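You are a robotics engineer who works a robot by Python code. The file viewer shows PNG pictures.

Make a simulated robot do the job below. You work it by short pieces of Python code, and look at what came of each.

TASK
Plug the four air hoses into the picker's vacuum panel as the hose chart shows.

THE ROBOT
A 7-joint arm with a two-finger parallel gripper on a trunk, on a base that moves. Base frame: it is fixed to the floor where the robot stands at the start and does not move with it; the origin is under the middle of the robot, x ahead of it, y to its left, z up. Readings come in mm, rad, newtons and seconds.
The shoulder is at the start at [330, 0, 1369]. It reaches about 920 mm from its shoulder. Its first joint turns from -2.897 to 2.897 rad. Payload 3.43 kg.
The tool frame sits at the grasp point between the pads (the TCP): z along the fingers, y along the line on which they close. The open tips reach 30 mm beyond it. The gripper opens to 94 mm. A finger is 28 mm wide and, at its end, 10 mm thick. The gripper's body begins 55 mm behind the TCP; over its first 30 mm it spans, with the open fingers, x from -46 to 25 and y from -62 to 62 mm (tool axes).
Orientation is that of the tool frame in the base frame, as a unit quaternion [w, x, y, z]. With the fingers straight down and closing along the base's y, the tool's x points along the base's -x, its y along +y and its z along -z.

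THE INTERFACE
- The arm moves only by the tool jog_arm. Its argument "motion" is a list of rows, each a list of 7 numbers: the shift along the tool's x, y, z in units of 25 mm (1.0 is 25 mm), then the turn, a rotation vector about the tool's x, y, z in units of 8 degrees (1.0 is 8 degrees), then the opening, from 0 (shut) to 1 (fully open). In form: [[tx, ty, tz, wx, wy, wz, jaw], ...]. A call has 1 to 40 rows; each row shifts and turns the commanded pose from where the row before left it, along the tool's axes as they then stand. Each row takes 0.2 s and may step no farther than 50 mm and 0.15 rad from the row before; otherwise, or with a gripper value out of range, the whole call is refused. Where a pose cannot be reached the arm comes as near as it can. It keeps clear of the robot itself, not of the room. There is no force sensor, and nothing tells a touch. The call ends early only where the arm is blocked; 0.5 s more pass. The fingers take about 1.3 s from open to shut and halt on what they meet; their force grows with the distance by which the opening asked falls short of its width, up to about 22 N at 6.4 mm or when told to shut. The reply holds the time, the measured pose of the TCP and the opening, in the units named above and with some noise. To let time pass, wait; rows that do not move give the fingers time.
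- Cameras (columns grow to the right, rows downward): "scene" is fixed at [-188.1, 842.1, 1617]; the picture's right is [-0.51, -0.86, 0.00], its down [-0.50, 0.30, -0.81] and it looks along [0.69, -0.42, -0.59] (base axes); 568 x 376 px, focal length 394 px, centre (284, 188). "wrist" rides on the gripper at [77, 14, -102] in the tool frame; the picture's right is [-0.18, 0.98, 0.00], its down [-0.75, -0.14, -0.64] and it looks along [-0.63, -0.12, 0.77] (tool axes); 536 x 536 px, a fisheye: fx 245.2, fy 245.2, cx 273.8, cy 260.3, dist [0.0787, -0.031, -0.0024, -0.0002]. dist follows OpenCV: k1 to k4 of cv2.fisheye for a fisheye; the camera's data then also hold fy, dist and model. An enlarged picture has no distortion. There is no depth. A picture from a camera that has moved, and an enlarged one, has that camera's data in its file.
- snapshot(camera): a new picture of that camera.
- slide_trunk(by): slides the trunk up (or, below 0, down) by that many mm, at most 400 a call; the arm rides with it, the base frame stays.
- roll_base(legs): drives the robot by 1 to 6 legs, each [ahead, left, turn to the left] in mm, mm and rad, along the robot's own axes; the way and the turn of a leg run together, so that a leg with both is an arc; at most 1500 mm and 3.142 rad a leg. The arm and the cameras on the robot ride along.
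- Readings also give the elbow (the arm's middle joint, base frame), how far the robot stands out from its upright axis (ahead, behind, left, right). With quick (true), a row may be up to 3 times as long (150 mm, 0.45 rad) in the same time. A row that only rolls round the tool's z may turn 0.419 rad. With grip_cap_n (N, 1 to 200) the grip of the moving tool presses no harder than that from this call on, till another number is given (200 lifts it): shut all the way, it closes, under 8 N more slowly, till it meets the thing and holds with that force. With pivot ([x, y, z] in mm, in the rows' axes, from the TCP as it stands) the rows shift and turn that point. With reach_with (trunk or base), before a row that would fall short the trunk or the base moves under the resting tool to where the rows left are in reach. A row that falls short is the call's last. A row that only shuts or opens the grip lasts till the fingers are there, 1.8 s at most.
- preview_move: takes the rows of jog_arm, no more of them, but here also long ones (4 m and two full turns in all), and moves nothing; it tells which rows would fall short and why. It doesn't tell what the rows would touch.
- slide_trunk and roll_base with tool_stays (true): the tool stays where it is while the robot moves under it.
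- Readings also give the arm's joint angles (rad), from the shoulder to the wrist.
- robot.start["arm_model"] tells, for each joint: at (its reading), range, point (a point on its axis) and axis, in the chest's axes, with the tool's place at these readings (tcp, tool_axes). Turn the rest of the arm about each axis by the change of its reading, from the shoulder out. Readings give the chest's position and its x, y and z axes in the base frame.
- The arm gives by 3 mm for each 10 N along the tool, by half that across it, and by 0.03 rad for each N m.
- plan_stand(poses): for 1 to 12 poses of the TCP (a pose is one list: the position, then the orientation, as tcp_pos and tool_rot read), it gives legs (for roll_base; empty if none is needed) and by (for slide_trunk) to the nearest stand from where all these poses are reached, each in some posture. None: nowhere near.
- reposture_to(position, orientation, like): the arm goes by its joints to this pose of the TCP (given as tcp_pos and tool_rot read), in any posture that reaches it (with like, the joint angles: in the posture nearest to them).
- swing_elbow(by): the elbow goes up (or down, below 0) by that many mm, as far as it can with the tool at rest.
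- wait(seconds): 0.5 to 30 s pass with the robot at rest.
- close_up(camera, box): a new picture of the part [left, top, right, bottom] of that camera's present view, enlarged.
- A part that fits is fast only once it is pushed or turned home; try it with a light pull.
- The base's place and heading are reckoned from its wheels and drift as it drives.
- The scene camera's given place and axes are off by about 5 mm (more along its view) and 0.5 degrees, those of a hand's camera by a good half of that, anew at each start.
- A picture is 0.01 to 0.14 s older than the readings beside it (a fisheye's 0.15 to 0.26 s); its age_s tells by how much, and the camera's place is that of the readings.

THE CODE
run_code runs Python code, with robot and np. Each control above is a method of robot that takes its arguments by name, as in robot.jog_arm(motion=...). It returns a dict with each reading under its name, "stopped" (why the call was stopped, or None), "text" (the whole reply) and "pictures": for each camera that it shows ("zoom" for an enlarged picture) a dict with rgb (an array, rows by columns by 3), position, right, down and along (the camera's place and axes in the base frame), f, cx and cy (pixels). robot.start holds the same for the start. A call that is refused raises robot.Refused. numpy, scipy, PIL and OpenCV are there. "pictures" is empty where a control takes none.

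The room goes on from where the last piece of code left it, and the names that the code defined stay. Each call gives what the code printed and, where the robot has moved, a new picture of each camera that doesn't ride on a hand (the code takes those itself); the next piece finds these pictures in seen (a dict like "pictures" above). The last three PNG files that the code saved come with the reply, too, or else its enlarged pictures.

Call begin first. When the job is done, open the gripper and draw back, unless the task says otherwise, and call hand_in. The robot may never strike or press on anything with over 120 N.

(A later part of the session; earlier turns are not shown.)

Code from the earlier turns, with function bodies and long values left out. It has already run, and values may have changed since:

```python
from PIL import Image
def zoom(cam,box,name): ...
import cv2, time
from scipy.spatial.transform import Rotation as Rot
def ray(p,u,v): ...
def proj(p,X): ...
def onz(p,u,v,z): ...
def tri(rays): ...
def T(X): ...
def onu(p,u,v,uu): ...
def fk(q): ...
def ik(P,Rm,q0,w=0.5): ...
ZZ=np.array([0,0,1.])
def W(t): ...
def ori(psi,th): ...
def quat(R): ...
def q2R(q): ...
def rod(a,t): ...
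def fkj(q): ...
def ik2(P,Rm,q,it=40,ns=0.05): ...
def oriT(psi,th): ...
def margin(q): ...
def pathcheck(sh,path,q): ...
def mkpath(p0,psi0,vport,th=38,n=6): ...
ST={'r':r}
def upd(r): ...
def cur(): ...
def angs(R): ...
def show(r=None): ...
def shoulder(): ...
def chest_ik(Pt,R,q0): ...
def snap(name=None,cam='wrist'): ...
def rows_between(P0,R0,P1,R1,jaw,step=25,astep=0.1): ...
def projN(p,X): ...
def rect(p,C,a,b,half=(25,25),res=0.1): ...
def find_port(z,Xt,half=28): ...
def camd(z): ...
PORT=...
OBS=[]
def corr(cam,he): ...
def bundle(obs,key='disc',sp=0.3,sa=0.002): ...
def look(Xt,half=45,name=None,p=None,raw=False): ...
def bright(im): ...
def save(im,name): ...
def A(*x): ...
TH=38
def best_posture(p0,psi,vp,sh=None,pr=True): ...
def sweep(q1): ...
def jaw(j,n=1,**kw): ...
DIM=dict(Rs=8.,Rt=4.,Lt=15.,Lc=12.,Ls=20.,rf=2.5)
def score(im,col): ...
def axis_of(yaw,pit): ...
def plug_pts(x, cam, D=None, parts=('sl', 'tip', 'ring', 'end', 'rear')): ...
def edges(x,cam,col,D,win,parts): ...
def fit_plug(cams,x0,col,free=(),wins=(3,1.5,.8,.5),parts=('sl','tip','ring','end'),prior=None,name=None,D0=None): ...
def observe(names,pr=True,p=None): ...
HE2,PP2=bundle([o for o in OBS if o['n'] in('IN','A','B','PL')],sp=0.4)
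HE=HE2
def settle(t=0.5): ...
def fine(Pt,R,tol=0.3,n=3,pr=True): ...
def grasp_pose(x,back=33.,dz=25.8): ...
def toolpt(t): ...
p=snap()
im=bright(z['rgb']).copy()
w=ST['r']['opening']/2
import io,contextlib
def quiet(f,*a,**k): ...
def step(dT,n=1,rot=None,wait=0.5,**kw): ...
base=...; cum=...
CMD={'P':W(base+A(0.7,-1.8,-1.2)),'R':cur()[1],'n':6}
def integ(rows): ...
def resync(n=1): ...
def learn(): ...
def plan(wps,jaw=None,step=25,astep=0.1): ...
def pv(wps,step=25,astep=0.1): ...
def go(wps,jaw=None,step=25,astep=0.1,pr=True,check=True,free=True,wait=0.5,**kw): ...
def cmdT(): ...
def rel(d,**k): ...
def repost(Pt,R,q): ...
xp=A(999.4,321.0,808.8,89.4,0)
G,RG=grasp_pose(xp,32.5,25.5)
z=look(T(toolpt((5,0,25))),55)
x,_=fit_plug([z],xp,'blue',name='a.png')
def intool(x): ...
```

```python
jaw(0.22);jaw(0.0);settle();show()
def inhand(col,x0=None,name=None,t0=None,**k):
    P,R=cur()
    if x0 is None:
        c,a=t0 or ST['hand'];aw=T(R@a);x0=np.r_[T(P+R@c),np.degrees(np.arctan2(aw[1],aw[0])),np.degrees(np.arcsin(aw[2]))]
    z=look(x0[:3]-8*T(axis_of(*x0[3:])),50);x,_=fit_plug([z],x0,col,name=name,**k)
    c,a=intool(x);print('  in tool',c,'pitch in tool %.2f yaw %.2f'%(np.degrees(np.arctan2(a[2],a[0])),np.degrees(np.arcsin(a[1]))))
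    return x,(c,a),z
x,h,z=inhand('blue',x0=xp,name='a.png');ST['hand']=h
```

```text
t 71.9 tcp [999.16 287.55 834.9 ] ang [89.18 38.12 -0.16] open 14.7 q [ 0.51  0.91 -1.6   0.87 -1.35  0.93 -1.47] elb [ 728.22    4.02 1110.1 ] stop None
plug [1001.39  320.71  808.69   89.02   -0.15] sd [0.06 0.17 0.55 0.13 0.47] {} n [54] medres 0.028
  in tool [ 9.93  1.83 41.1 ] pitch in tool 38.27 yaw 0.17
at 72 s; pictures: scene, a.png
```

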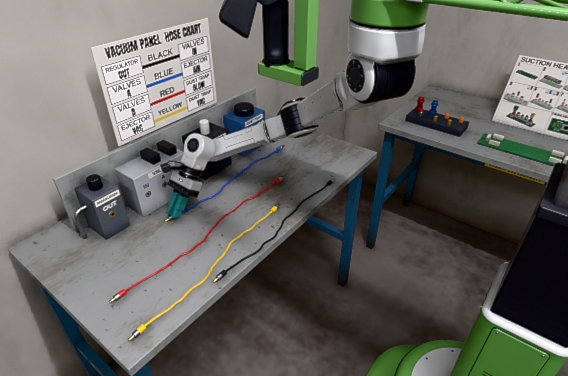

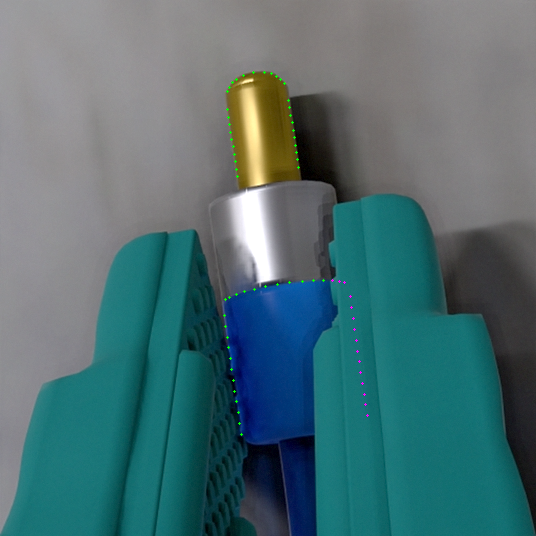

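```python
PSI=-0.6
wps=[(A(995,280,880),ori(89,TH)),(A(985,260,902),ori(PSI,TH))]
print(pv(wps+[(A(1045,260,902),ori(PSI,TH))]))
go(wps[:1],step=15)
x,h,z=inhand('blue')
go(wps[1:],step=15)
x,h,z=inhand('blue',name='a.png')
snap('b.png');
```

```text
every row is in reach
t 73.6 tcp [995.39 280.01 880.4 ] ang [89.18 38.12 -0.16] open 14.7 q [ 0.6   0.97 -1.63  1.04 -1.39  0.97 -1.33] elb [ 729.87  -28.2  1128.1 ] stop None
   lag [0.39 0.01 0.4 ]
plug [996.89 315.63 846.75  91.53   7.59] sd [0.12 0.32 1.01 0.23 1.1 ] {} n [51] medres 0.123
  in tool [ 7.26  1.08 48.47] pitch in tool 30.54 yaw -2.35
t 77.8 tcp [984.66 260.18 902.1 ] ang [-0.64 38.1   0.12] open 14.6 q [ 0.68  0.83 -1.55  1.7  -2.87  1.31  1.04] elb [ 695.13  -30.23 1090.7 ] stop None
   lag [-0.34  0.18  0.1 ]
plug [1025.45  261.53  869.12  -13.95   67.07] sd [0.2  0.09 0.81 0.43 0.55] {} n [32] medres 0.058
  in tool [11.74 -1.87 51.11] pitch in tool -29.52 yaw 5.26
at 78 s; pictures: scene, a.png, b.png
```

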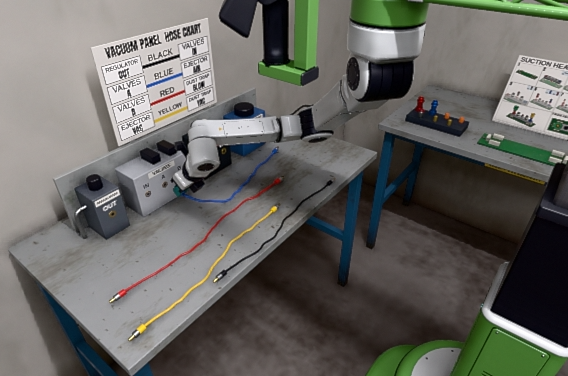

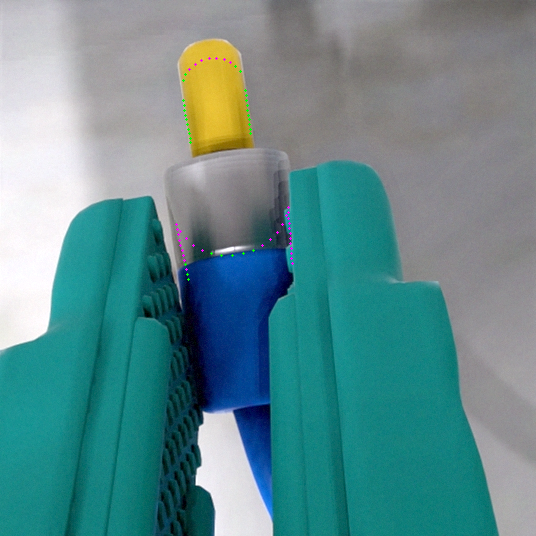

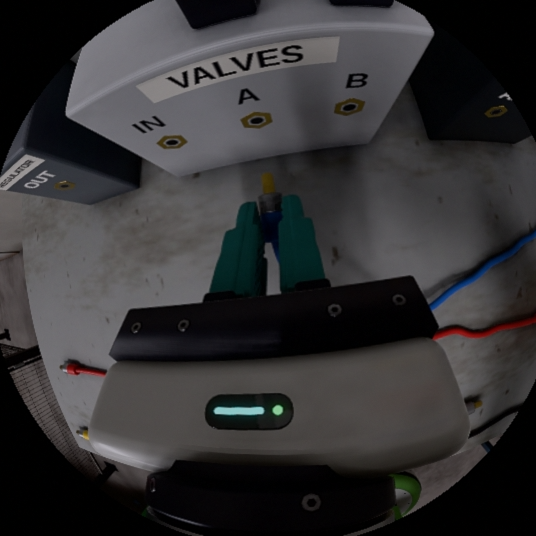

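```python
def hand_guess(dp,h0=None):
    c,a=h0 or ST['hand0'];piv=c-23*a;Ry=Rot.from_rotvec([0,np.radians(dp),0]).as_matrix()
    return piv+Ry@(c-piv),Ry@a
ST['hand0']=ST['hand']
def h2x(h):
    P,R=cur();c,a=h;aw=T(R@a);return np.r_[T(P+R@c),np.degrees(np.arctan2(aw[1],aw[0])),np.degrees(np.arcsin(aw[2]))]
for dp in (10,15,20,25,30):
    x0=h2x(hand_guess(dp));print(x0)
    x,_=fit_plug([z],x0,'blue',name='a.png' if dp==20 else None);print(intool(x))
zoom('scene',[150,130,300,230],'b.png');
```

```text
[1017.48  257.95  879.88   -0.78    9.83]
plug [1026.09  261.51  868.84  -10.15   61.48] sd [0.2  0.09 0.85 0.33 0.71] {} n [33] medres 0.059
(array([12.07, -1.86, 51.72]), array([ 0.91,  0.08, -0.4 ]))
[1017.05  257.96  881.84   -0.78   14.83]
plug [1023.77  261.04  870.05    1.64    5.42] sd [0.2  0.08 0.67 0.16 0.7 ] {} n [52] medres 0.054
(array([10.99, -1.36, 49.35]), array([ 0.84, -0.04,  0.54]))
[1016.45  257.97  883.76   -0.77   19.83]
plug [1026.52  261.53  868.34   -8.18   57.1 ] sd [0.19 0.08 0.82 0.28 0.77] {} n [42] medres 0.076
(array([12.1 , -1.88, 52.39]), array([ 0.94,  0.07, -0.33]))
[1015.69  257.98  885.61   -0.76   24.83]
plug [1026.57  261.51  868.15   -7.75   57.04] sd [0.19 0.08 0.82 0.29 0.79] {} n [41] medres 0.07
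(array([12.02, -1.87, 52.57]), array([ 0.94,  0.07, -0.33]))
[1014.77  257.99  887.4    -0.76   29.83]
plug [1026.4   261.87  868.87  -13.36   57.21] sd [0.22 0.11 0.91 0.41 0.94] {} n [44] medres 0.082
(array([12.33, -2.22, 51.89]), array([ 0.93,  0.12, -0.34]))
at 78 s; pictures: a.png, b.png
```

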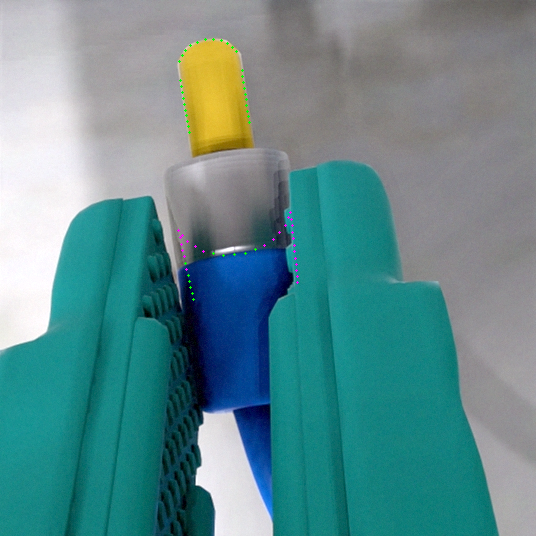

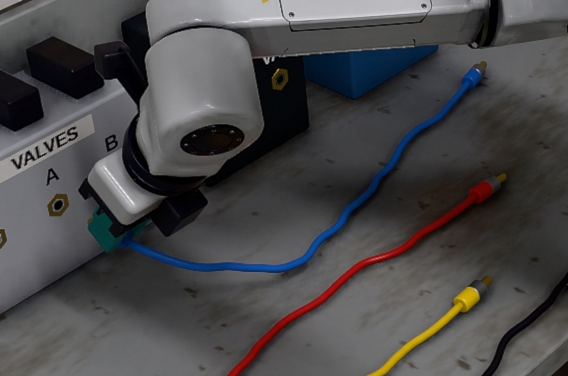

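```python
def score(im,col):
    f=cv2.GaussianBlur(im.astype(np.float32),(0,0),0.8);R_,G,B=f[...,0],f[...,1],f[...,2]
    if col=='blue':return B-np.maximum(R_,G)
    if col=='red':return R_-np.maximum(G,B)
    if col in('yellow','brass'):return np.minimum(R_,G)-B
    if col=='black':return -np.sqrt(f.sum(2)+1)*8
x0=h2x(ST['hand0']);print(x0)
im=bright(z['rgb']).copy()
for q_ in projN(z,plug_pts(x0,z,None,('sl','col','tip','ring','front','end'))[0]):cv2.circle(im,(int(q_[0]),int(q_[1])),1,(255,0,0),-1)
Image.fromarray(im).save('b.png')
x,_=fit_plug([z],x0,'blue',name='a.png',wins=(1.5,.8,.5));print(intool(x))
print(camd(z));print(cur())
```

```text
[1017.81  257.94  875.89   -0.8    -0.17]
plug [1019.72  260.75  876.83   -1.94   -0.18] sd [ 9.04  3.4  28.45  1.96 14.96] {} n [11] medres 0.005
(array([11.99, -1.01, 41.52]), array([0.78, 0.02, 0.62]))
{'position': array([ 822.48,  593.63, 1033.19]), 'right': array([ 0.22, -0.97, -0.12]), 'down': array([-0.97, -0.23,  0.04]), 'along': array([-0.07,  0.1 , -0.99]), 'f': 1249.7, 'cx': 244.7, 'cy': 501.1, 'age_s': 0.242}
(array([817.5, 607.4, 902.1]), array([[ 0.73,  0.36,  0.58],
       [ 0.29, -0.93,  0.22],
       [ 0.62,  0.  , -0.79]]))
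at 78 s; pictures: b.png, a.png
```

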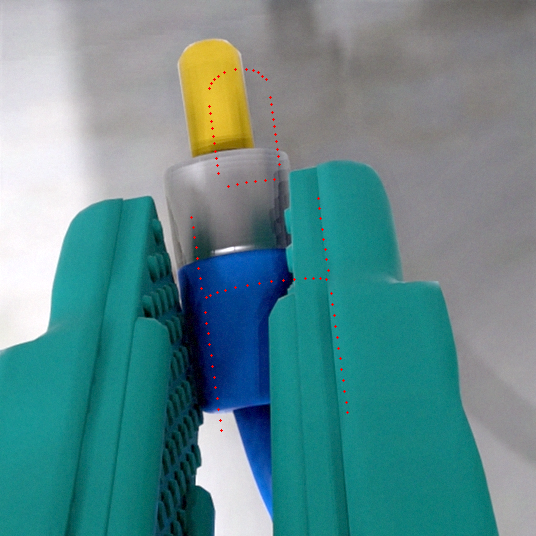

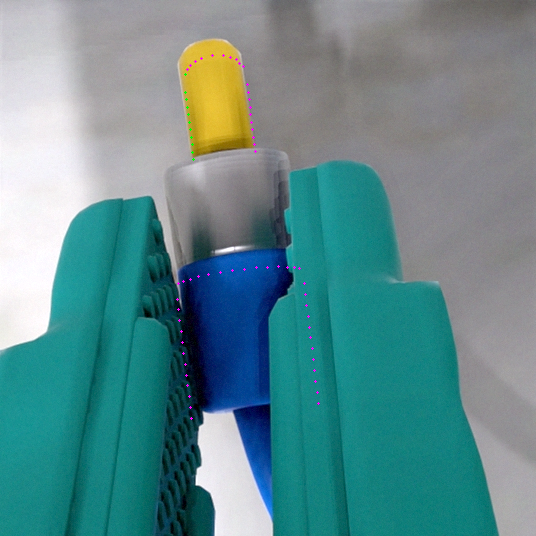

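```python
seenv=set()
def camtool(c,P,R):
    M=np.c_[c['right'],c['down'],c['along']];return R.T@(c['position']-P),np.degrees(Rot.from_matrix(R.T@M).as_rotvec())
for o in OBS:
    if o['view'] in seenv: continue
    seenv.add(o['view']);print(o['view'],*camtool(o['cam'],o['P'],o['R']),o['cam']['f'])
p=snap();print(*camtool(p,*cur()))
zr=robot.close_up(camera='wrist',box=[220,150,320,250])['pictures']['zoom'];print(*camtool(zr,*cur()),zr['f'],zr['cx'],zr['cy']);save(zr['rgb'],'a.png')
print(*camtool(z,*cur()))
```

```text
10.3 [  78.57   15.78 -103.39] [-29.12 -34.78  96.28] 1999.5
12.6 [  78.92   14.4  -104.09] [-28.98 -34.94  96.13] 1387.1
14.6 [  79.82   12.82 -101.3 ] [-28.97 -34.78  96.16] 1653.3
16.4 [ 79.61  14.68 -99.43] [-28.95 -34.86  96.06] 1999.5
18.2 [  79.18   14.65 -100.34] [-29.03 -34.95  96.21] 1781.1
20.1 [  78.73   14.21 -101.83] [-28.99 -35.    96.06] 1346.6
22.5 [  77.78   15.6  -100.73] [-28.93 -35.19  96.  ] 1565.3
24.1 [  78.25   14.54 -101.86] [-28.91 -34.89  96.07] 865.8
37.7 [  78.     15.85 -102.55] [-29.09 -35.01  96.23] 1258.6
39.2 [  78.     15.35 -104.04] [-29.07 -34.9   96.04] 1126.2
41.0 [  78.92   15.34 -103.16] [-28.81 -34.92  96.03] 1018.0
43.1 [  79.7    15.32 -102.04] [-29.11 -34.93  95.97] 1411.1
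45.5 [  78.56   15.13 -103.04] [-29.11 -34.91  95.96] 1369.2
47.7 [  76.84   15.37 -102.37] [-28.87 -35.03  95.99] 1353.5
[  80.68   13.94 -100.  ] [-28.91 -35.01  96.03]
[  80.68   13.94 -100.  ] [-28.91 -35.01  96.03] 1219.5 288.8 587.0
[  80.61   14.92 -103.34] [-28.81 -35.32  95.94]
at 78 s; pictures: a.png
```

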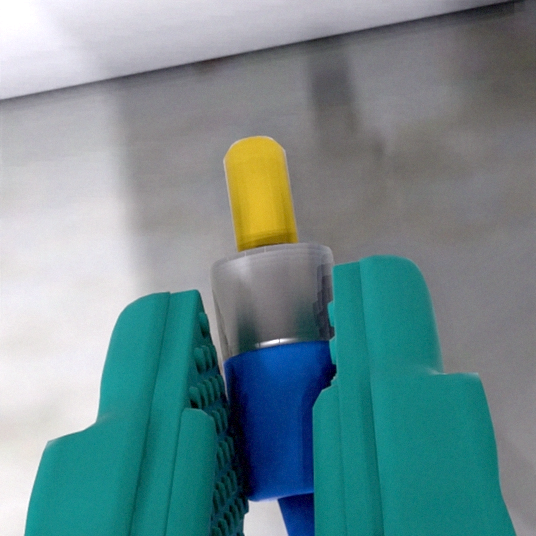

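```python
import os,glob
fs=sorted(glob.glob('*_zoom.png'))[-9:];print(fs)
print(Image.open(fs[-1]).info)
```

```text
[]
Traceback (most recent call last):
  File "code29", line 4, in <module>
    print(Image.open(fs[-1]).info)
                     ~~^^^^
IndexError: list index out of range
at 78 s; pictures: none, as the robot has not moved
```

```python
print(os.getcwd(),sorted(os.listdir('.'))[-30:])
```

```text
/workdir/runs/start0 ['.link', '.mark', '.new', '.shown', 'a.png', 'b.png', 'c.png', 'now.json', 'pics', 'printed.txt']
at 78 s; pictures: none, as the robot has not moved
```

```python
fs=sorted(glob.glob('pics/*_zoom.png'))[-7:];print(fs)
for f_ in fs: print(f_,Image.open(f_).size,Image.open(f_).info)
```

```text
['pics/227_zoom.png', 'pics/233_zoom.png', 'pics/239_zoom.png', 'pics/246_zoom.png', 'pics/251_zoom.png', 'pics/254_zoom.png', 'pics/256_zoom.png']
pics/227_zoom.png (536, 536) {}
pics/233_zoom.png (536, 536) {}
pics/239_zoom.png (536, 536) {}
pics/246_zoom.png (536, 536) {}
pics/251_zoom.png (536, 536) {}
pics/254_zoom.png (568, 376) {}
pics/256_zoom.png (536, 536) {}
at 78 s; pictures: none, as the robot has not moved
```

```python
def L(n): return np.array(Image.open(f'pics/{n}_zoom.png').convert('RGB'))
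def tealm(im):
    f=im.astype(np.float32);return cv2.GaussianBlur(((f[...,1]>1.8*f[...,0]+3)&(f[...,1]>0.85*f[...,2])).astype(np.float32),(0,0),3)
zc=corr(zr,HE);ref=tealm(zr['rgb']);outs=[]
def sh_x(x,cam,dpx):
    d=(x[:3]-T(cam['position']))@T(cam['along']);return np.r_[x[:3]+T(cam['right']*dpx[0]+cam['down']*dpx[1])*d/cam['f'],x[3:]]
x0=sh_x(h2x(ST['hand0']),zc,(-30,-30))
for n,t in [(239,(-5,-58)),(246,(-45,-90)),(251,(-45,-95)),(256,(0,0))]:
    im=L(n);best=None
    g=tealm(im);(dx,dy),_=cv2.phaseCorrelate(cv2.Laplacian(ref,cv2.CV_32F),cv2.Laplacian(g,cv2.CV_32F))
    Mw=np.array([[1,0,dx],[0,1,dy]],np.float32);mask=np.zeros((536,536),np.uint8);mask[20:-20,20:-20]=1
    cc,Mw=cv2.findTransformECC(ref,g,Mw,cv2.MOTION_AFFINE,(3,200,1e-6),mask,1);print(n,round(cc,4),Mw.ravel())
    c=dict(zc);s=(Mw[0,0]+Mw[1,1])/2;ctr=Mw@A(270,330,1);c['f']=zc['f']*s;c['cx']=ctr[0]+s*(zc['cx']-270);c['cy']=ctr[1]+s*(zc['cy']-330);c['rgb']=im
    x,_=fit_plug([c],x0,'blue',wins=(1.5,.8,.5),name='t.png');outs.append(np.array(Image.open('t.png')))
os.remove('t.png');Image.fromarray(np.vstack([np.hstack(outs[:2]),np.hstack(outs[2:])])).save('a.png')
```

```text
239 0.9957 [  1.02   0.    -7.99  -0.     1.03 -67.1 ]
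plug [1021.95  260.48  876.02   -0.58   -0.38] sd [0.16 0.07 0.56 0.12 0.47] {} n [54] medres 0.024
246 0.9973 [  1.02   0.   -29.27   0.     1.02 -68.37]
plug [1022.15  260.57  875.58   -0.74    0.27] sd [0.17 0.07 0.58 0.16 0.53] {} n [40] medres 0.012
251 0.9992 [   1.02    0.    -51.02    0.      1.02 -100.59]
plug [1022.08  260.89  875.48   -0.37    0.85] sd [0.18 0.07 0.61 0.19 0.54] {} n [40] medres 0.021
256 1.0 [ 1.  0. -0. -0.  1. -0.]
plug [1022.04  260.87  875.52   -0.39    0.76] sd [0.19 0.07 0.65 0.2  0.57] {} n [40] medres 0.026
at 78 s; pictures: a.png
```

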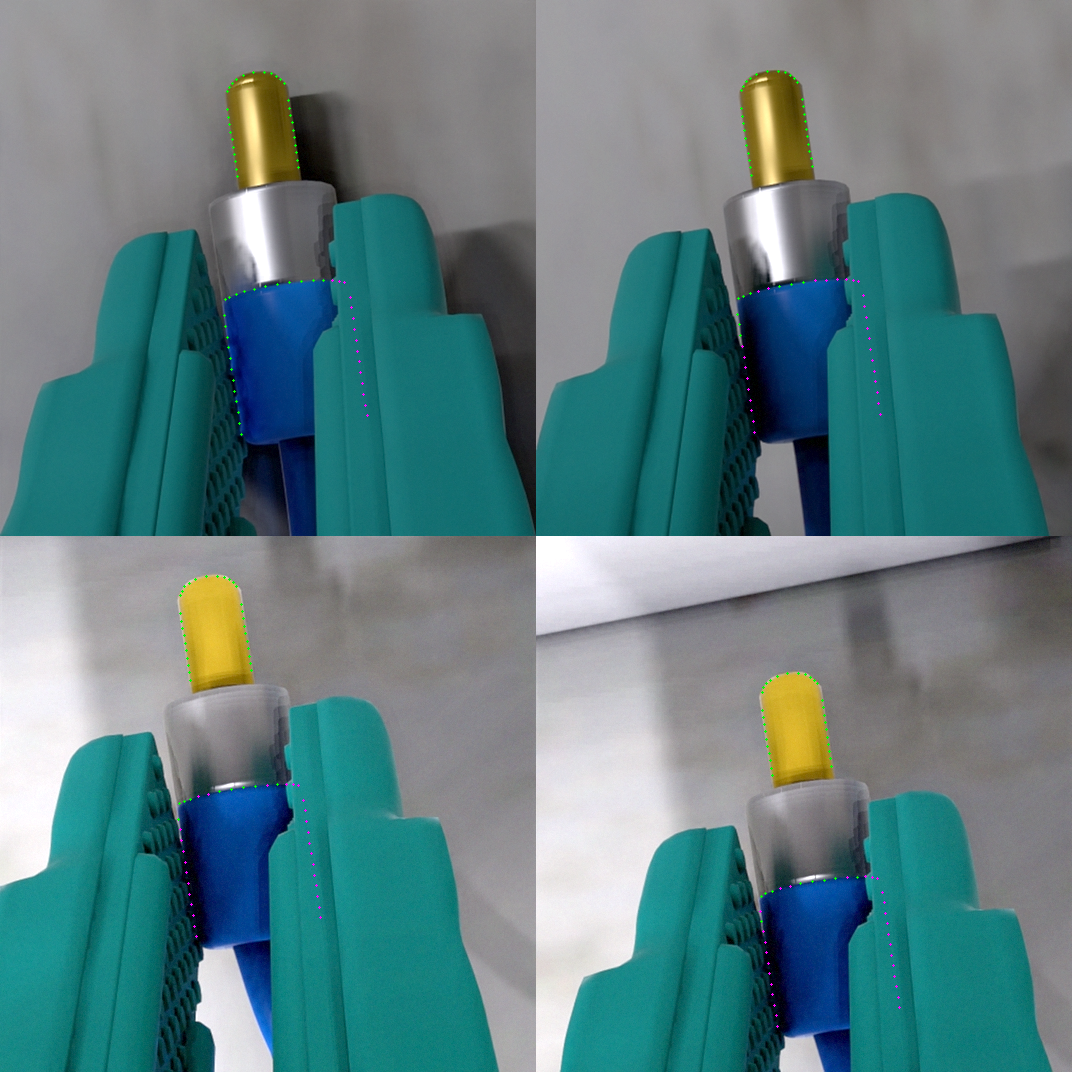

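```python
def camM(c): return np.c_[c['right'],c['down'],c['along']]
def x2c(x,c): M=camM(c);return M.T@(W(x[:3])-c['position']),M.T@axis_of(x[3],x[4])
def c2x(h,c):
    M=camM(c);aw=T(M@h[1]);return np.r_[T(c['position']+M@h[0]),np.degrees(np.arctan2(aw[1],aw[0])),np.degrees(np.arcsin(aw[2]))]
HREF=x2c(A(1021.95,260.6,876.0,-0.55,-0.1),zc);ST['hc']=HREF
HBOX=[222,155,322,255]
def handzoom(): return corr(robot.close_up(camera='wrist',box=HBOX)['pictures']['zoom'],HE)
def inhand(col,name=None,wins=(2,1.2,.8,.5),parts=('sl','tip','ring','end'),store=True):
    z=handzoom();x0=c2x(ST['hc'],z);x,_=fit_plug([z],x0,col,name=name,wins=wins,parts=parts)
    print('   vs stored',x-x0)
    if store: ST['hc']=x2c(x,z)
    return x,z
FN=A(np.cos(np.radians(PSI)),np.sin(np.radians(PSI)),0);FV=A(-FN[1],FN[0],0)
for n,k in(('IN',65),('B',-65)):PORT[n]=list(A(*PORT['A'])+k*FV)
def locate(names,key='disc',p=None,pr=True):
    p=p or snap();A_=np.zeros((3,3));b=np.zeros(3);rs=[]
    for n in names:
        dist=np.linalg.norm(W(PORT[n])-p['position'])
        z=look(PORT[n],max(22,int(245*24/dist)),None,p);d=find_port(z,PORT[n],20)
        if d is None: print(n,'none');continue
        o,dr=ray(z,*d[key]);M=np.eye(3)-np.outer(dr,dr);A_+=M;b+=M@(o-W(PORT[n]));rs.append((n,o,dr,d))
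    t=np.linalg.solve(A_+1e-4*np.eye(3),b)
    if pr: print('  shift',T(t),'res',[(n,round(float(np.linalg.norm(np.cross(W(PORT[n])+t-o,dr))),2),round(d['area'])) for n,o,dr,d in rs])
    out={}
    for n,o,dr,d in rs:
        X=W(PORT[n])+t;out[n]=T(o+dr*((X-o)@dr))
    return out
def gap(x,port):
    tip=x[:3]+DIM['Lt']*T(axis_of(x[3],x[4]));d=port-tip
    return A(d@FN,d@FV,d[2])
rel(29*FN+A(0,0,1),step=10)
x,z=inhand('blue','a.png');o=locate(['IN','A','B']);print(gap(x,o['A']))
```

```text
t 79.7 tcp [1014.01  261.14  903.3 ] ang [-0.64 38.1   0.12] open 14.6 q [ 0.61  0.92 -1.56  1.59 -2.79  1.24  1.07] elb [ 723.52  -26.3  1118.1 ] stop None
   lag [0.06 1.42 0.29]
plug [1051.28  259.48  872.61    1.16    5.09] sd [0.24 0.09 0.77 0.18 0.76] {} n [49] medres 0.06
   vs stored [ 1.79  0.51 -5.77  1.64  5.19]
  shift [-0.13  0.05  0.03] res [('IN', 0.03, 373), ('A', 0.01, 375), ('B', 0.04, 381)]
[8.88 0.87 3.21]
at 80 s; pictures: scene, a.png
```

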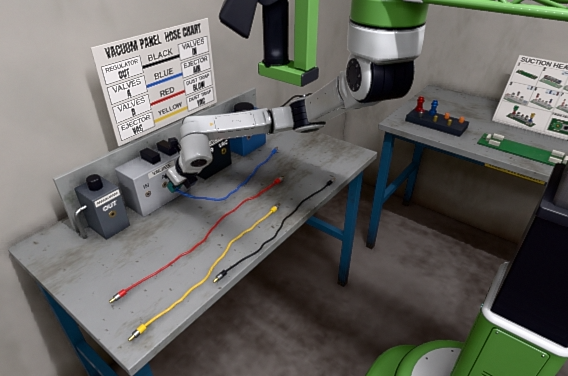

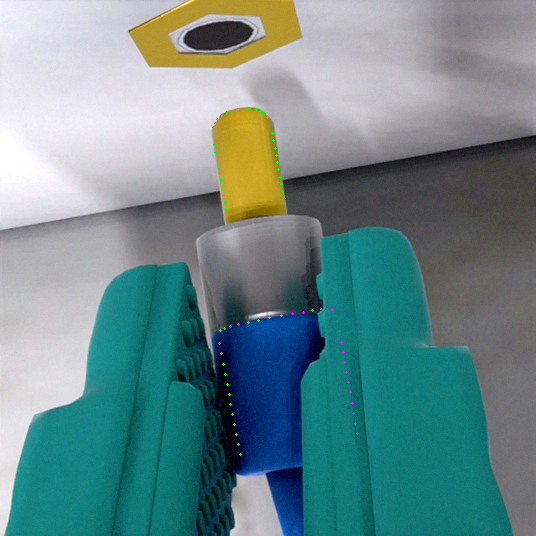

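```python
def inhand(col,name=None,wins=(1.5,1,.6,.5),parts=('tip','ring','end','front'),z=None):
    z=z or handzoom();x0=c2x(ST['hc'],z);a0=T(axis_of(*x0[3:]));p0=x0[:3]-23*a0;l0=np.cross(ZZ,a0);l0/=np.linalg.norm(l0);up0=np.cross(a0,l0)
    def prior(y):
        d=y[:3]-23*T(axis_of(*y[3:5]))-p0;return [d@a0/3,d@l0/.2,d@up0/.1]
    x,_=fit_plug([z],x0,col,name=name,wins=wins,parts=parts,prior=prior)
    print('   vs stored',x-x0)
    return x,z
ST['hc']=HREF
x,z=inhand('blue','a.png');print(gap(x,o['A']),gap(c2x(HREF,z),o['A']))
```

```text
plug [1049.52  259.19  878.45   -0.11    0.04] sd [0.04 0.04 0.1  0.24 0.18] {} n [45] medres 0.029
   vs stored [0.03 0.23 0.07 0.38 0.14]
[10.57  1.52 -1.27] [10.6   1.85 -1.16]
at 80 s; pictures: a.png
```

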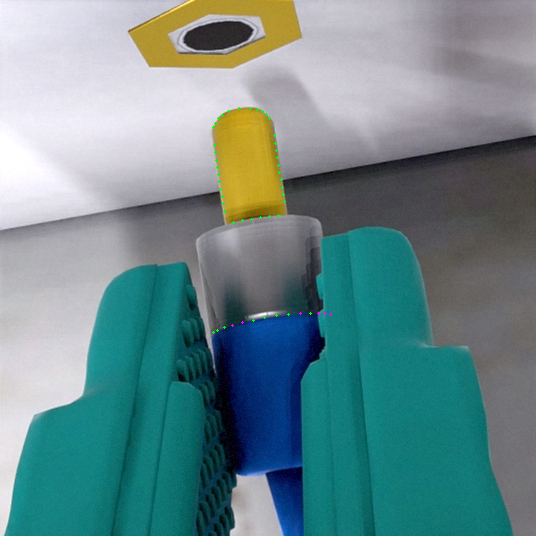

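```python
FM=np.c_[FN,FV,ZZ]
def cmdraw(): return cmdT()
AIM=[cmdT()+FM@gap(x,o['A'])]
def measure(col,port,names,name=None,key='disc'):
    x,z=quiet(inhand,col,name);o=locate(names,key=key,pr=False);g=gap(x,o[port])
    print('  gap',g,'plug yaw,pitch',x[3:],'moved in hand',x-c2x(ST['hc'],z),'read lag',T(cur()[0]-CMD['P']));return g,x
def approach(col,port,names,ds=(7,5,4),key='disc'):
    for d in ds:
        go([(np.mean(AIM,0)-d*FN,CMD['R'])],free=False,pr=False,check=False,step=8)
        g,x=measure(col,port,names,'a.png',key);AIM.append(cmdT()+FM@g)
    print('aim',np.mean(AIM,0),np.std(AIM,0))
approach('blue','A',['IN','A','B'],(7,6,5,4))
```

```text
gap [7.35 0.56 0.19] plug yaw,pitch [0.   0.03] moved in hand [0.04 0.19 0.09 0.54 0.17] read lag [ 0.57 -1.04  2.22]
  gap [ 6.17 -0.4   0.13] plug yaw,pitch [-0.17  0.15] moved in hand [0.03 0.2  0.13 0.39 0.27] read lag [-0.61  0.31  2.32]
  gap [ 5.19 -1.09  0.58] plug yaw,pitch [-0.19  0.27] moved in hand [0.03 0.19 0.13 0.38 0.27] read lag [ 1.06  1.08 -0.22]
  gap [ 4.17 -0.09  0.25] plug yaw,pitch [-0.14  0.04] moved in hand [0.02 0.19 0.08 0.4  0.14] read lag [0.84 0.18 0.23]
aim [1024.86  261.18  902.12] [0.16 0.48 0.26]
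at 84 s; pictures: scene, a.png
```

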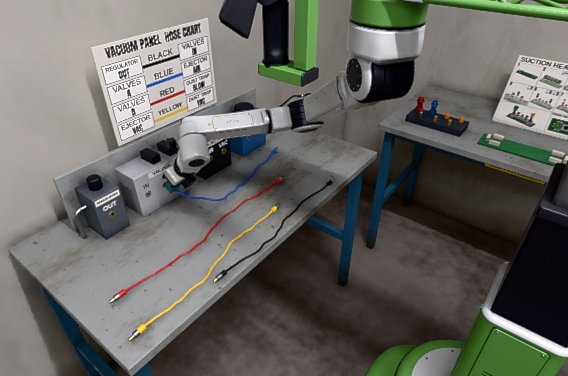

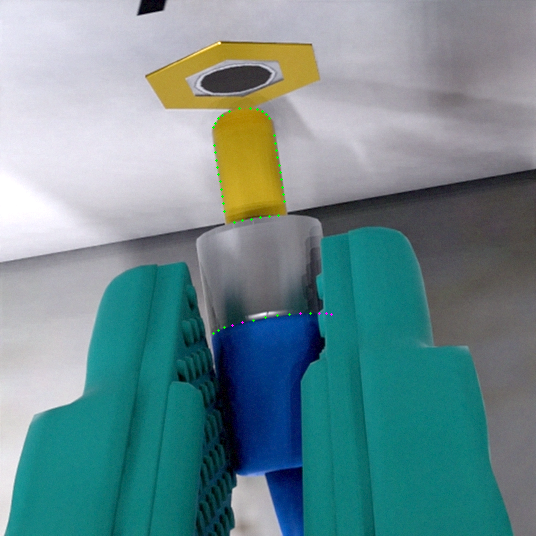

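```python
ST['hc']=x2c(x,z)
def locate_rel(port,names,key='disc'):
    o=locate(names,key=key,pr=False);return np.mean([o[n]-A(*PORT[n]) for n in o],0)+A(*PORT[port])
def push(col,port,names,d,name='a.png',key='disc',off=(0,0),step=3):
    go([(np.mean(AIM,0)+d*FN+off[0]*FV+A(0,0,off[1]),CMD['R'])],free=False,pr=False,check=False,step=step)
    z=handzoom();xs=c2x(ST['hc'],z)
    x,_=quiet(inhand,col,name,parts=('ring',),z=z,wins=(2.5,1,.6))
    pt=locate_rel(port,names,key)
    print('cmd depth',d,'hand gap',gap(xs,pt),'plug gap',gap(x,pt),'slip',round(float((x[:3]-xs[:3])@FN),2),'pitch',round(x[4],1),'open',ST['r']['opening'],'lag',T(cur()[0]-CMD['P']))
    return z
ims=[]
for d in (3,8):
    push('blue','A',['IN','B'],d);ims.append(np.array(Image.open('a.png')))
Image.fromarray(np.hstack(ims)).save('a.png')
```

```text
cmd depth 3 hand gap [-2.89 -0.18  0.75] plug gap [-2.84  0.1   0.69] slip -0.05 pitch 0.1 open 14.6 lag [ 0.88 -0.08 -1.42]
cmd depth 8 hand gap [-7.26 -0.27  1.34] plug gap [-7.21  0.07  1.36] slip -0.05 pitch -0.2 open 14.6 lag [-0.22  0.56 -0.92]
at 87 s; pictures: scene, a.png
```

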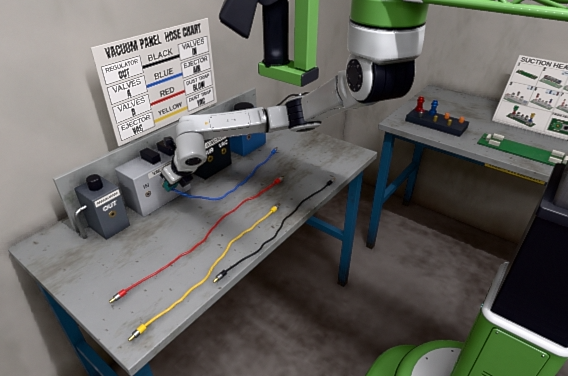

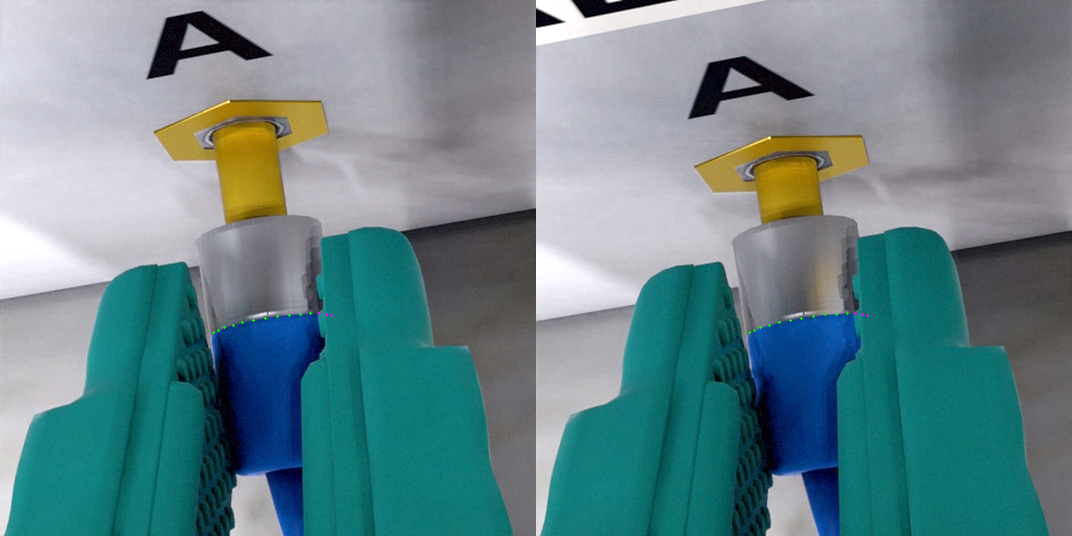

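```python
ims=[]
for d in (12,15,18):
    push('blue','A',['IN','B'],d,off=(0,0.5));ims.append(np.array(Image.open('a.png')))
Image.fromarray(np.hstack(ims)).save('a.png')
```

```text
cmd depth 12 hand gap [-9.76 -0.28  1.34] plug gap [-9.68 -0.08  1.68] slip -0.07 pitch -1.1 open 14.6 lag [-1.77 -0.27  0.18]
cmd depth 15 hand gap [-11.16  -0.64   1.14] plug gap [-10.98  -0.71   1.75] slip -0.18 pitch -1.6 open 14.6 lag [-2.84  1.36  0.78]
cmd depth 18 hand gap [-12.41  -0.6    1.08] plug gap [-11.98  -0.7    1.87] slip -0.42 pitch -2.1 open 14.7 lag [-4.37  0.48 -0.72]
at 90 s; pictures: scene, a.png
```

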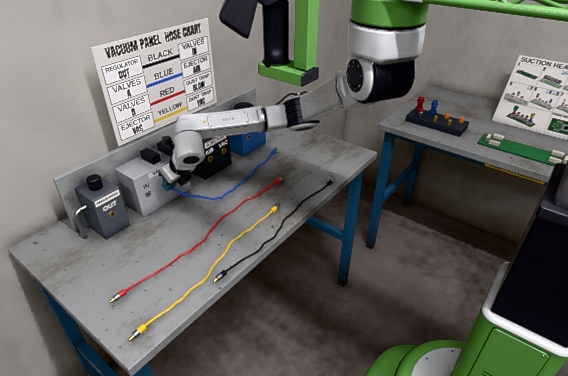

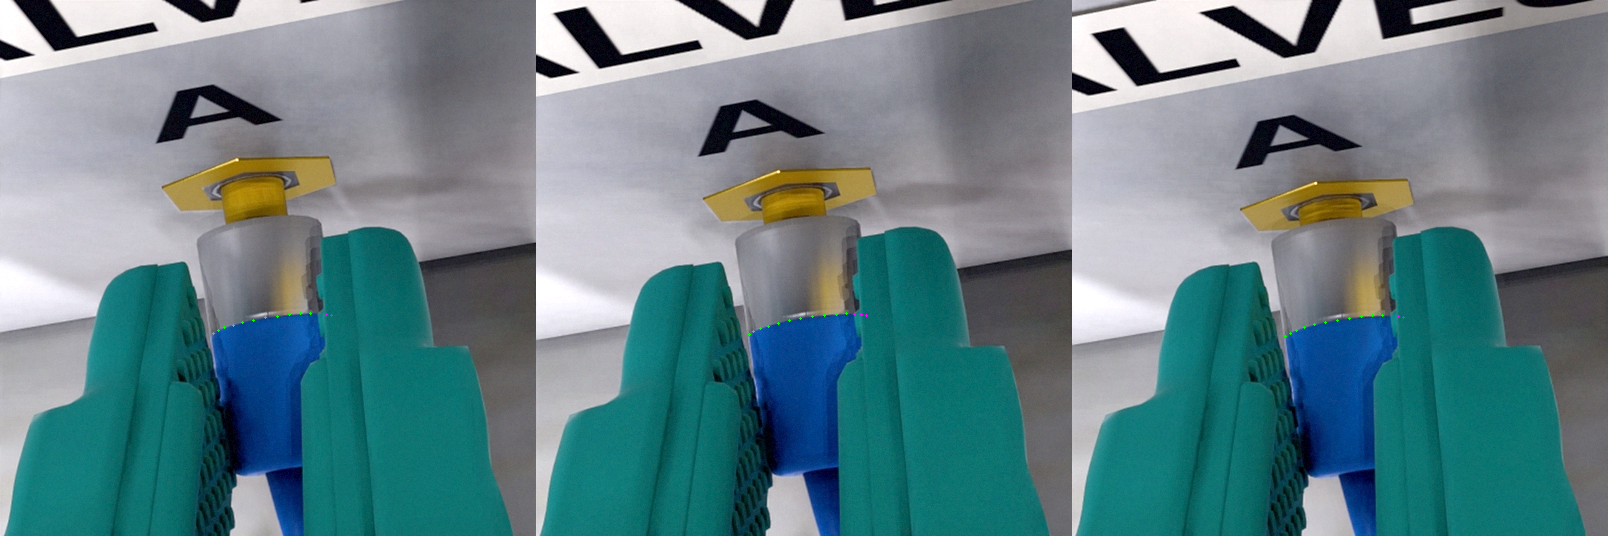

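```python
show()
def tilt(dth,dpsi=0):
    # turn the commanded pose about the plug's collar; dth>0 lifts the tip
    piv=CMD['P']+CMD['R']@A(10,0,41);Rr=Rot.from_rotvec(-W(FV)*np.radians(dth)+ZZ*np.radians(dpsi)).as_matrix()
    Pn=piv+Rr@(CMD['P']-piv);d=T(Pn-CMD['P'])
    for i in range(len(AIM)):AIM[i]=AIM[i]+d
    go([(T(Pn),Rr@CMD['R'])],free=False,pr=False,check=False,wait=0)
tilt(2)
ims=[]
for d in (19,22):
    push('blue','A',['IN','B'],d,off=(0,1.0));ims.append(np.array(Image.open('a.png')));show()
Image.fromarray(np.hstack(ims)).save('a.png')
```

```text
t 90.1 tcp [1038.49  261.47  901.9 ] ang [-0.56 37.26  0.11] open 14.7 q [ 0.55  0.94 -1.51  1.48 -2.75  1.2   1.03] elb [ 732.96  -12.41 1121.8 ] stop None
cmd depth 19 hand gap [-14.43  -0.74   0.53] plug gap [-13.76  -0.96   1.63] slip -0.67 pitch -0.8 open 14.7 lag [-3.01 -0.43 -0.54]
t 91.3 tcp [1039.96  260.56  901.4 ] ang [-0.89 38.81  0.28] open 14.7 q [ 0.56  0.94 -1.52  1.49 -2.79  1.19  1.05] elb [ 731.75  -14.62 1120.1 ] stop None
cmd depth 22 hand gap [-16.78  -0.63   0.73] plug gap [-16.08  -0.77   1.42] slip -0.7 pitch -0.2 open 14.7 lag [-3.54  1.2   0.26]
t 92.3 tcp [1042.43  262.16  902.2 ] ang [-0.6  38.83  0.15] open 14.7 q [ 0.55  0.94 -1.51  1.48 -2.78  1.18  1.04] elb [ 730.26  -11.87 1121.5 ] stop None
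at 92 s; pictures: scene, a.png
```

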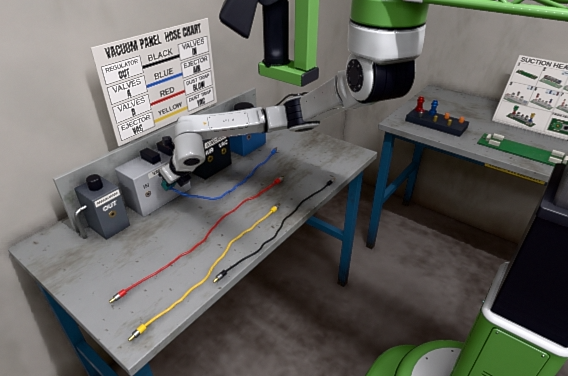

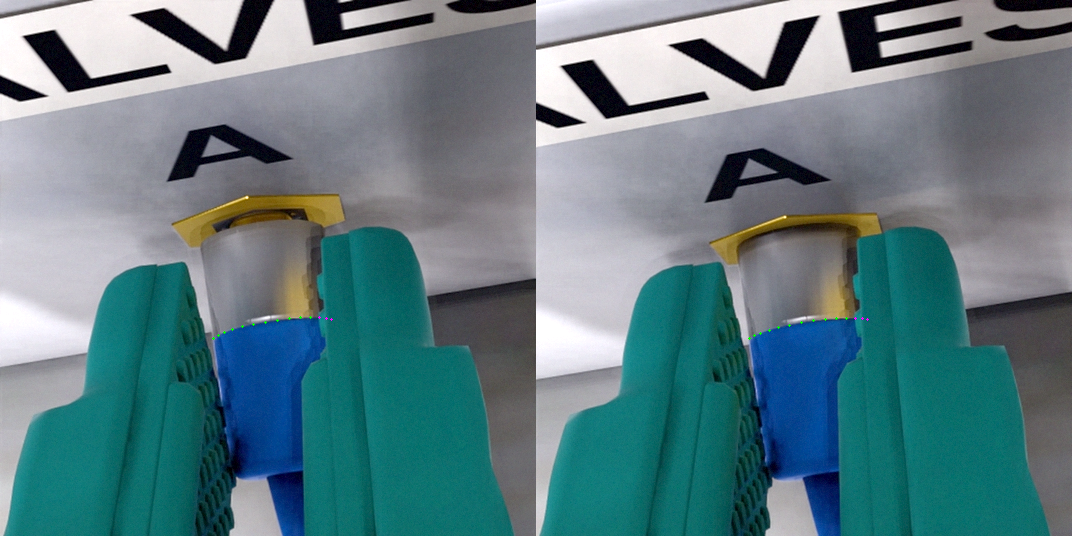

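```python
ims=[]
push('blue','A',['IN','B'],23.5,off=(0,1.0));ims.append(np.array(Image.open('a.png')))
tilt(-2)
for d in (16,12.5):
    push('blue','A',['IN','B'],d,off=(0,0.7));ims.append(np.array(Image.open('a.png')));show()
Image.fromarray(np.hstack(ims)).save('a.png')
```

```text
cmd depth 23.5 hand gap [-16.84  -0.63   0.77] plug gap [-16.07  -0.88   1.39] slip -0.77 pitch -0.2 open 14.7 lag [-4.91  1.27  0.26]
cmd depth 16 hand gap [-17.44  -0.49   0.22] plug gap [-15.83  -0.54   1.36] slip -1.61 pitch -1.5 open 14.6 lag [ 2.05 -0.88 -1.62]
t 94.9 tcp [1042.91  260.14  901.2 ] ang [-0.44 38.28 -0.03] open 14.6 q [ 0.55  0.94 -1.51  1.48 -2.76  1.18  1.03] elb [ 731.77  -11.61 1120.9 ] stop None
cmd depth 12.5 hand gap [-16.93   0.    -0.38] plug gap [-15.59  -0.92   1.56] slip -1.33 pitch -2.2 open 14.5 lag [ 3.45 -0.51 -1.32]
t 96.0 tcp [1040.81  260.55  901.5 ] ang [-0.66 38.75 -0.02] open 14.5 q [ 0.56  0.94 -1.51  1.49 -2.78  1.19  1.04] elb [ 729.13  -11.21 1121.6 ] stop None
at 96 s; pictures: scene, a.png
```

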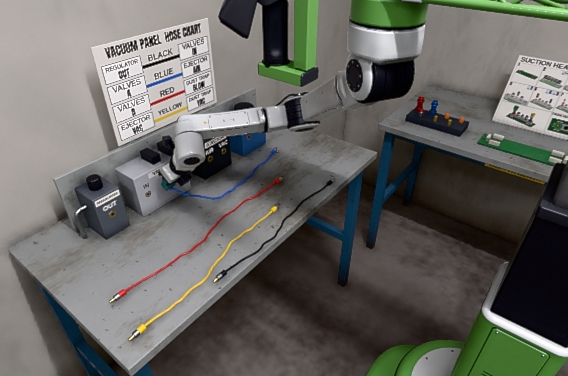

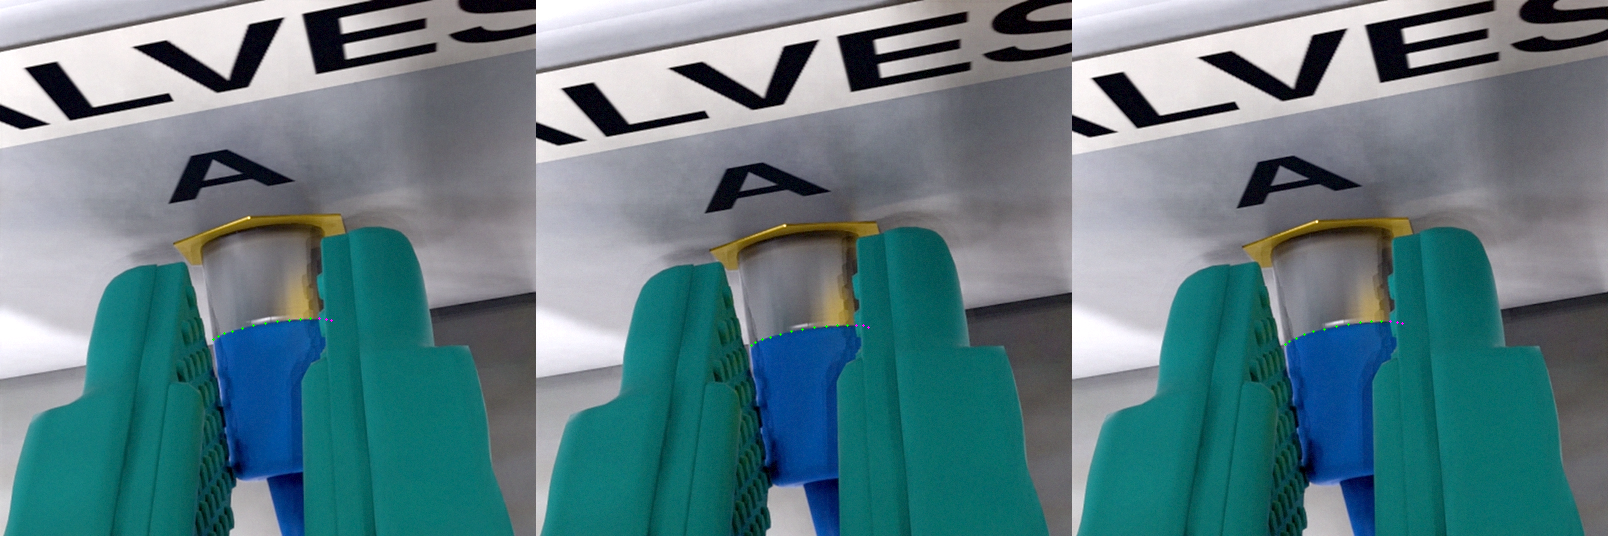

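```python
push('blue','A',['IN','B'],21,off=(0,0.7))
push('blue','A',['IN','B'],17.5,off=(0,0.7))
jaw(0.36);settle()
def backoff(d1=45):
    zt_=T(CMD['R'][:,2]);rel(-d1*zt_,step=12,free=False)
backoff()
z=look(A(*PORT['A'])-A(12,0,0),40,'a.png')
xs=np.r_[PORT['A'],PSI,0];x,_=fit_plug([z],xs,'blue',parts=('sl','ring'),wins=(2,1,.6),name='a.png');print(gap(x,locate_rel('A',['IN','B'])))
go([(A(930,150,1000),ori(0,TH))])
p=snap('b.png')
```

```text
cmd depth 21 hand gap [-16.44  -0.01  -0.11] plug gap [-15.03  -0.82   1.97] slip -1.37 pitch -3.4 open 14.5 lag [-4.14 -0.03  0.88]
cmd depth 17.5 hand gap [-16.42  -0.03  -0.17] plug gap [-15.05  -0.94   1.73] slip -1.35 pitch -2.9 open 14.5 lag [-0.73 -0.03  0.68]
t 101.6 tcp [1012.9   261.05  938.5 ] ang [-0.64 37.85  0.07] open 32.8 q [ 0.61  0.96 -1.52  1.66 -2.75  1.32  1.06] elb [ 728.2   -29.14 1124.  ] stop None
   lag [-1.74 -0.26  0.24]
plug [1075.35  260.32  876.75   -0.08   -1.14] sd [0.13 0.07 0.51 0.17 0.74] {} n [38] medres 0.016
[-15.02  -0.19   0.88]
t 103.8 tcp [ 930.27  151.73 1000.9 ] ang [-0.2  37.97  0.25] open 32.8 q [ 1.04  1.04 -1.65  2.1  -2.63  1.42  1.02] elb [ 650.82 -144.99 1148.2 ] stop None
   lag [0.27 1.73 0.9 ]
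at 104 s; pictures: scene, a.png, b.png
```

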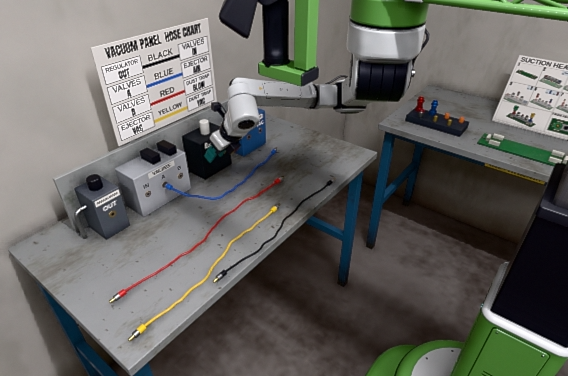

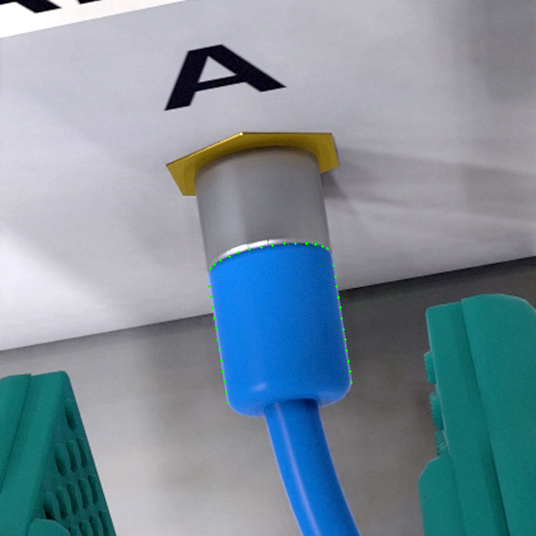

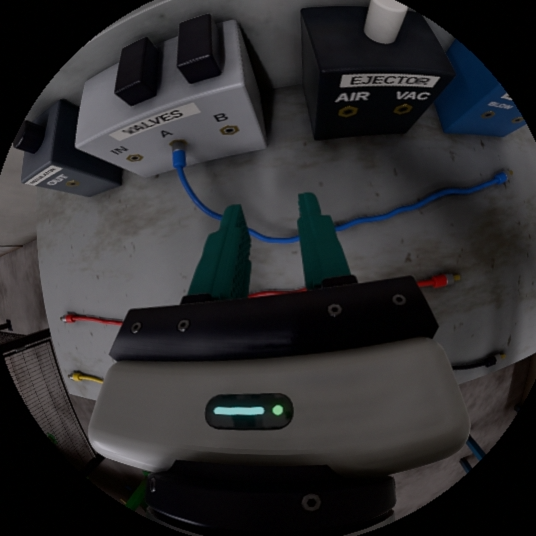

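```python
Rins=ori(PSI,TH);aim=np.mean(AIM,0);zt_=T(Rins[:,2])
go([(aim+14.8*FN+A(0,0,.7)-45*zt_,Rins)])
go([(aim+14.8*FN+A(0,0,.7),Rins)],step=8,free=False)
z=handzoom();xs=c2x(ST['hc'],z);x,_=fit_plug([z],xs,'blue',parts=('sl','ring'),wins=(2,1,.6));pt=locate_rel('A',['IN','B']);print('open hand: plug',gap(x,pt),'hand',gap(xs,pt))
jaw(0.22);jaw(0.0);settle()
ims=[]
for d in (15,19,21,23):
    push('blue','A',['IN','B'],d,off=(0,0.7));ims.append(np.array(Image.open('a.png'))[130:400,100:420])
Image.fromarray(np.hstack(ims)).save('a.png')
```

```text
t 106.2 tcp [1011.67  260.14  937.  ] ang [-0.2  37.97  0.25] open 32.8 q [ 0.62  0.95 -1.52  1.67 -2.75  1.32  1.05] elb [ 724.26  -33.06 1126.3 ] stop None
   lag [-0.28 -1.18 -1.28]
t 108.2 tcp [1040.12  261.79  904.1 ] ang [-0.82 38.07  0.3 ] open 32.8 q [ 0.55  0.93 -1.5   1.49 -2.77  1.2   1.03] elb [ 729.61  -11.61 1119.7 ] stop None
   lag [0.46 0.76 1.28]
plug [1075.39  260.83  875.18   -0.28   -0.98] sd [0.08 0.07 0.43 0.17 0.69] {} n [38] medres 0.008
open hand: plug [-15.12  -0.12   1.09] hand [-14.32  -0.06  -1.03]
cmd depth 15 hand gap [-14.62  -0.26  -1.18] plug gap [-14.67  -1.21   0.32] slip 0.07 pitch -2.3 open 14.6 lag [0.61 0.84 1.48]
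cmd depth 19 hand gap [-14.71  -0.51  -0.33] plug gap [-14.79  -1.27   0.06] slip 0.09 pitch -1.3 open 14.5 lag [-3.98  1.01  1.28]
cmd depth 21 hand gap [-15.64  -0.45   0.51] plug gap [-15.58  -1.09   0.12] slip -0.06 pitch -0.3 open 14.7 lag [-2.95  0.79 -0.02]
cmd depth 23 hand gap [-16.91  -0.43   0.57] plug gap [-15.58  -0.75   0.17] slip -1.34 pitch -0.6 open 14.7 lag [-4.99  0.18  0.18]
at 114 s; pictures: scene, a.png
```

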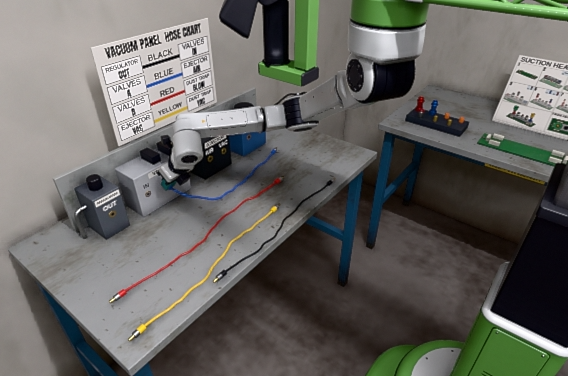

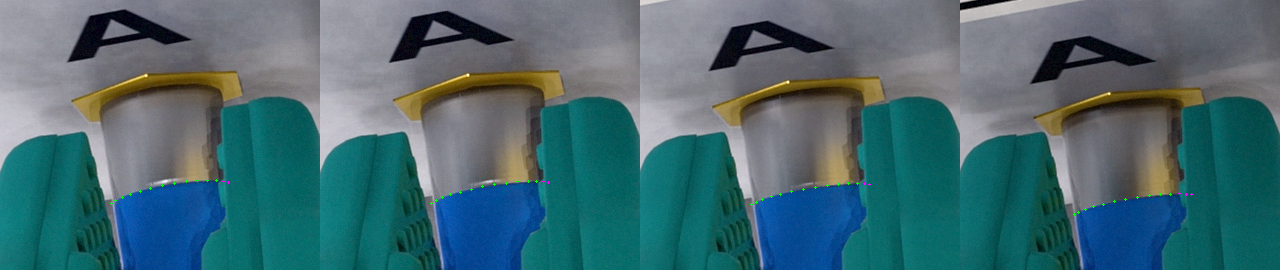

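```python
push('blue','A',['IN','B'],18,off=(0,0.7))
jaw(0.36);settle()
z=handzoom();xs=c2x(ST['hc'],z);x,_=fit_plug([z],xs,'blue',parts=('sl','ring'),wins=(2.5,1,.6));pt=locate_rel('A',['IN','B']);print('open hand: plug',gap(x,pt),'hand',gap(xs,pt))
backoff()
def seated(col,port,names,name='a.png',key='disc'):
    pt=locate_rel(port,names,key);z=look(pt-A(12,0,0),40)
    x,_=fit_plug([z],np.r_[pt,PSI,0],col,parts=('sl','ring'),wins=(2,1,.6),name=name,prior=lambda y:[(y[2]-pt[2])/.3]);print('seat',gap(x,pt))
seated('blue','A',['IN','B'])
go([(A(940,60,980),ori(0,TH))])
observe(['AIR','EV']) if False else None
PORT.update({'AIR':[1073.5,53,877],'EV':[1072.8,-13,877],'BLOW':[1071,-154,877],'TV':[1070.5,-220,877]})
o=observe(['B','AIR','EV','BLOW','TV']);p=snap('b.png')
```

```text
cmd depth 18 hand gap [-16.98  -0.41  -0.01] plug gap [-15.62  -0.94  -0.12] slip -1.36 pitch -0.2 open 14.7 lag [-0.29 -0.08  0.18]
plug [1075.98  260.28  875.69   -0.41    0.56] sd [0.08 0.07 0.42 0.17 0.69] {} n [38] medres 0.009
open hand: plug [-15.91  -0.07   0.75] hand [-17.82   0.03  -0.71]
t 118.6 tcp [1014.98  261.4   938.9 ] ang [-0.78 38.26 -0.15] open 33.6 q [ 0.61  0.96 -1.52  1.65 -2.75  1.31  1.07] elb [ 728.5   -30.55 1126.5 ] stop None
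   lag [-0.18  0.12  0.62]
plug [1075.15  261.17  876.32   -0.26    0.61] sd [0.12 0.07 0.39 0.19 0.72] {} n [38] medres 0.008
seat [-15.73  -0.11   0.21]
t 121.4 tcp [938.89  61.03 982.8 ] ang [-0.26 37.78  0.06] open 33.6 q [ 1.26  1.1  -1.72  2.02 -2.54  1.19  0.85] elb [ 594.92 -186.16 1166.4 ] stop None
   lag [-1.11  1.03  2.8 ]
B [1074.95  193.66  877.25] [1074.95  193.93  876.8 ] 368.4 8.9
AIR [1073.5    58.24  877.09] [1073.5    58.21  876.9 ] 373.8 9.26
EV [1072.8    -9.62  876.81] [1072.8    -9.75  876.66] 377.4 9.41
BLOW [1071.   -145.99  877.24] [1071.   -146.33  876.73] 368.4 8.77
TV [1070.5  -214.22  876.9 ] [1070.5  -214.86  876.1 ] 340.3 8.28
at 121 s; pictures: scene, a.png, b.png
```

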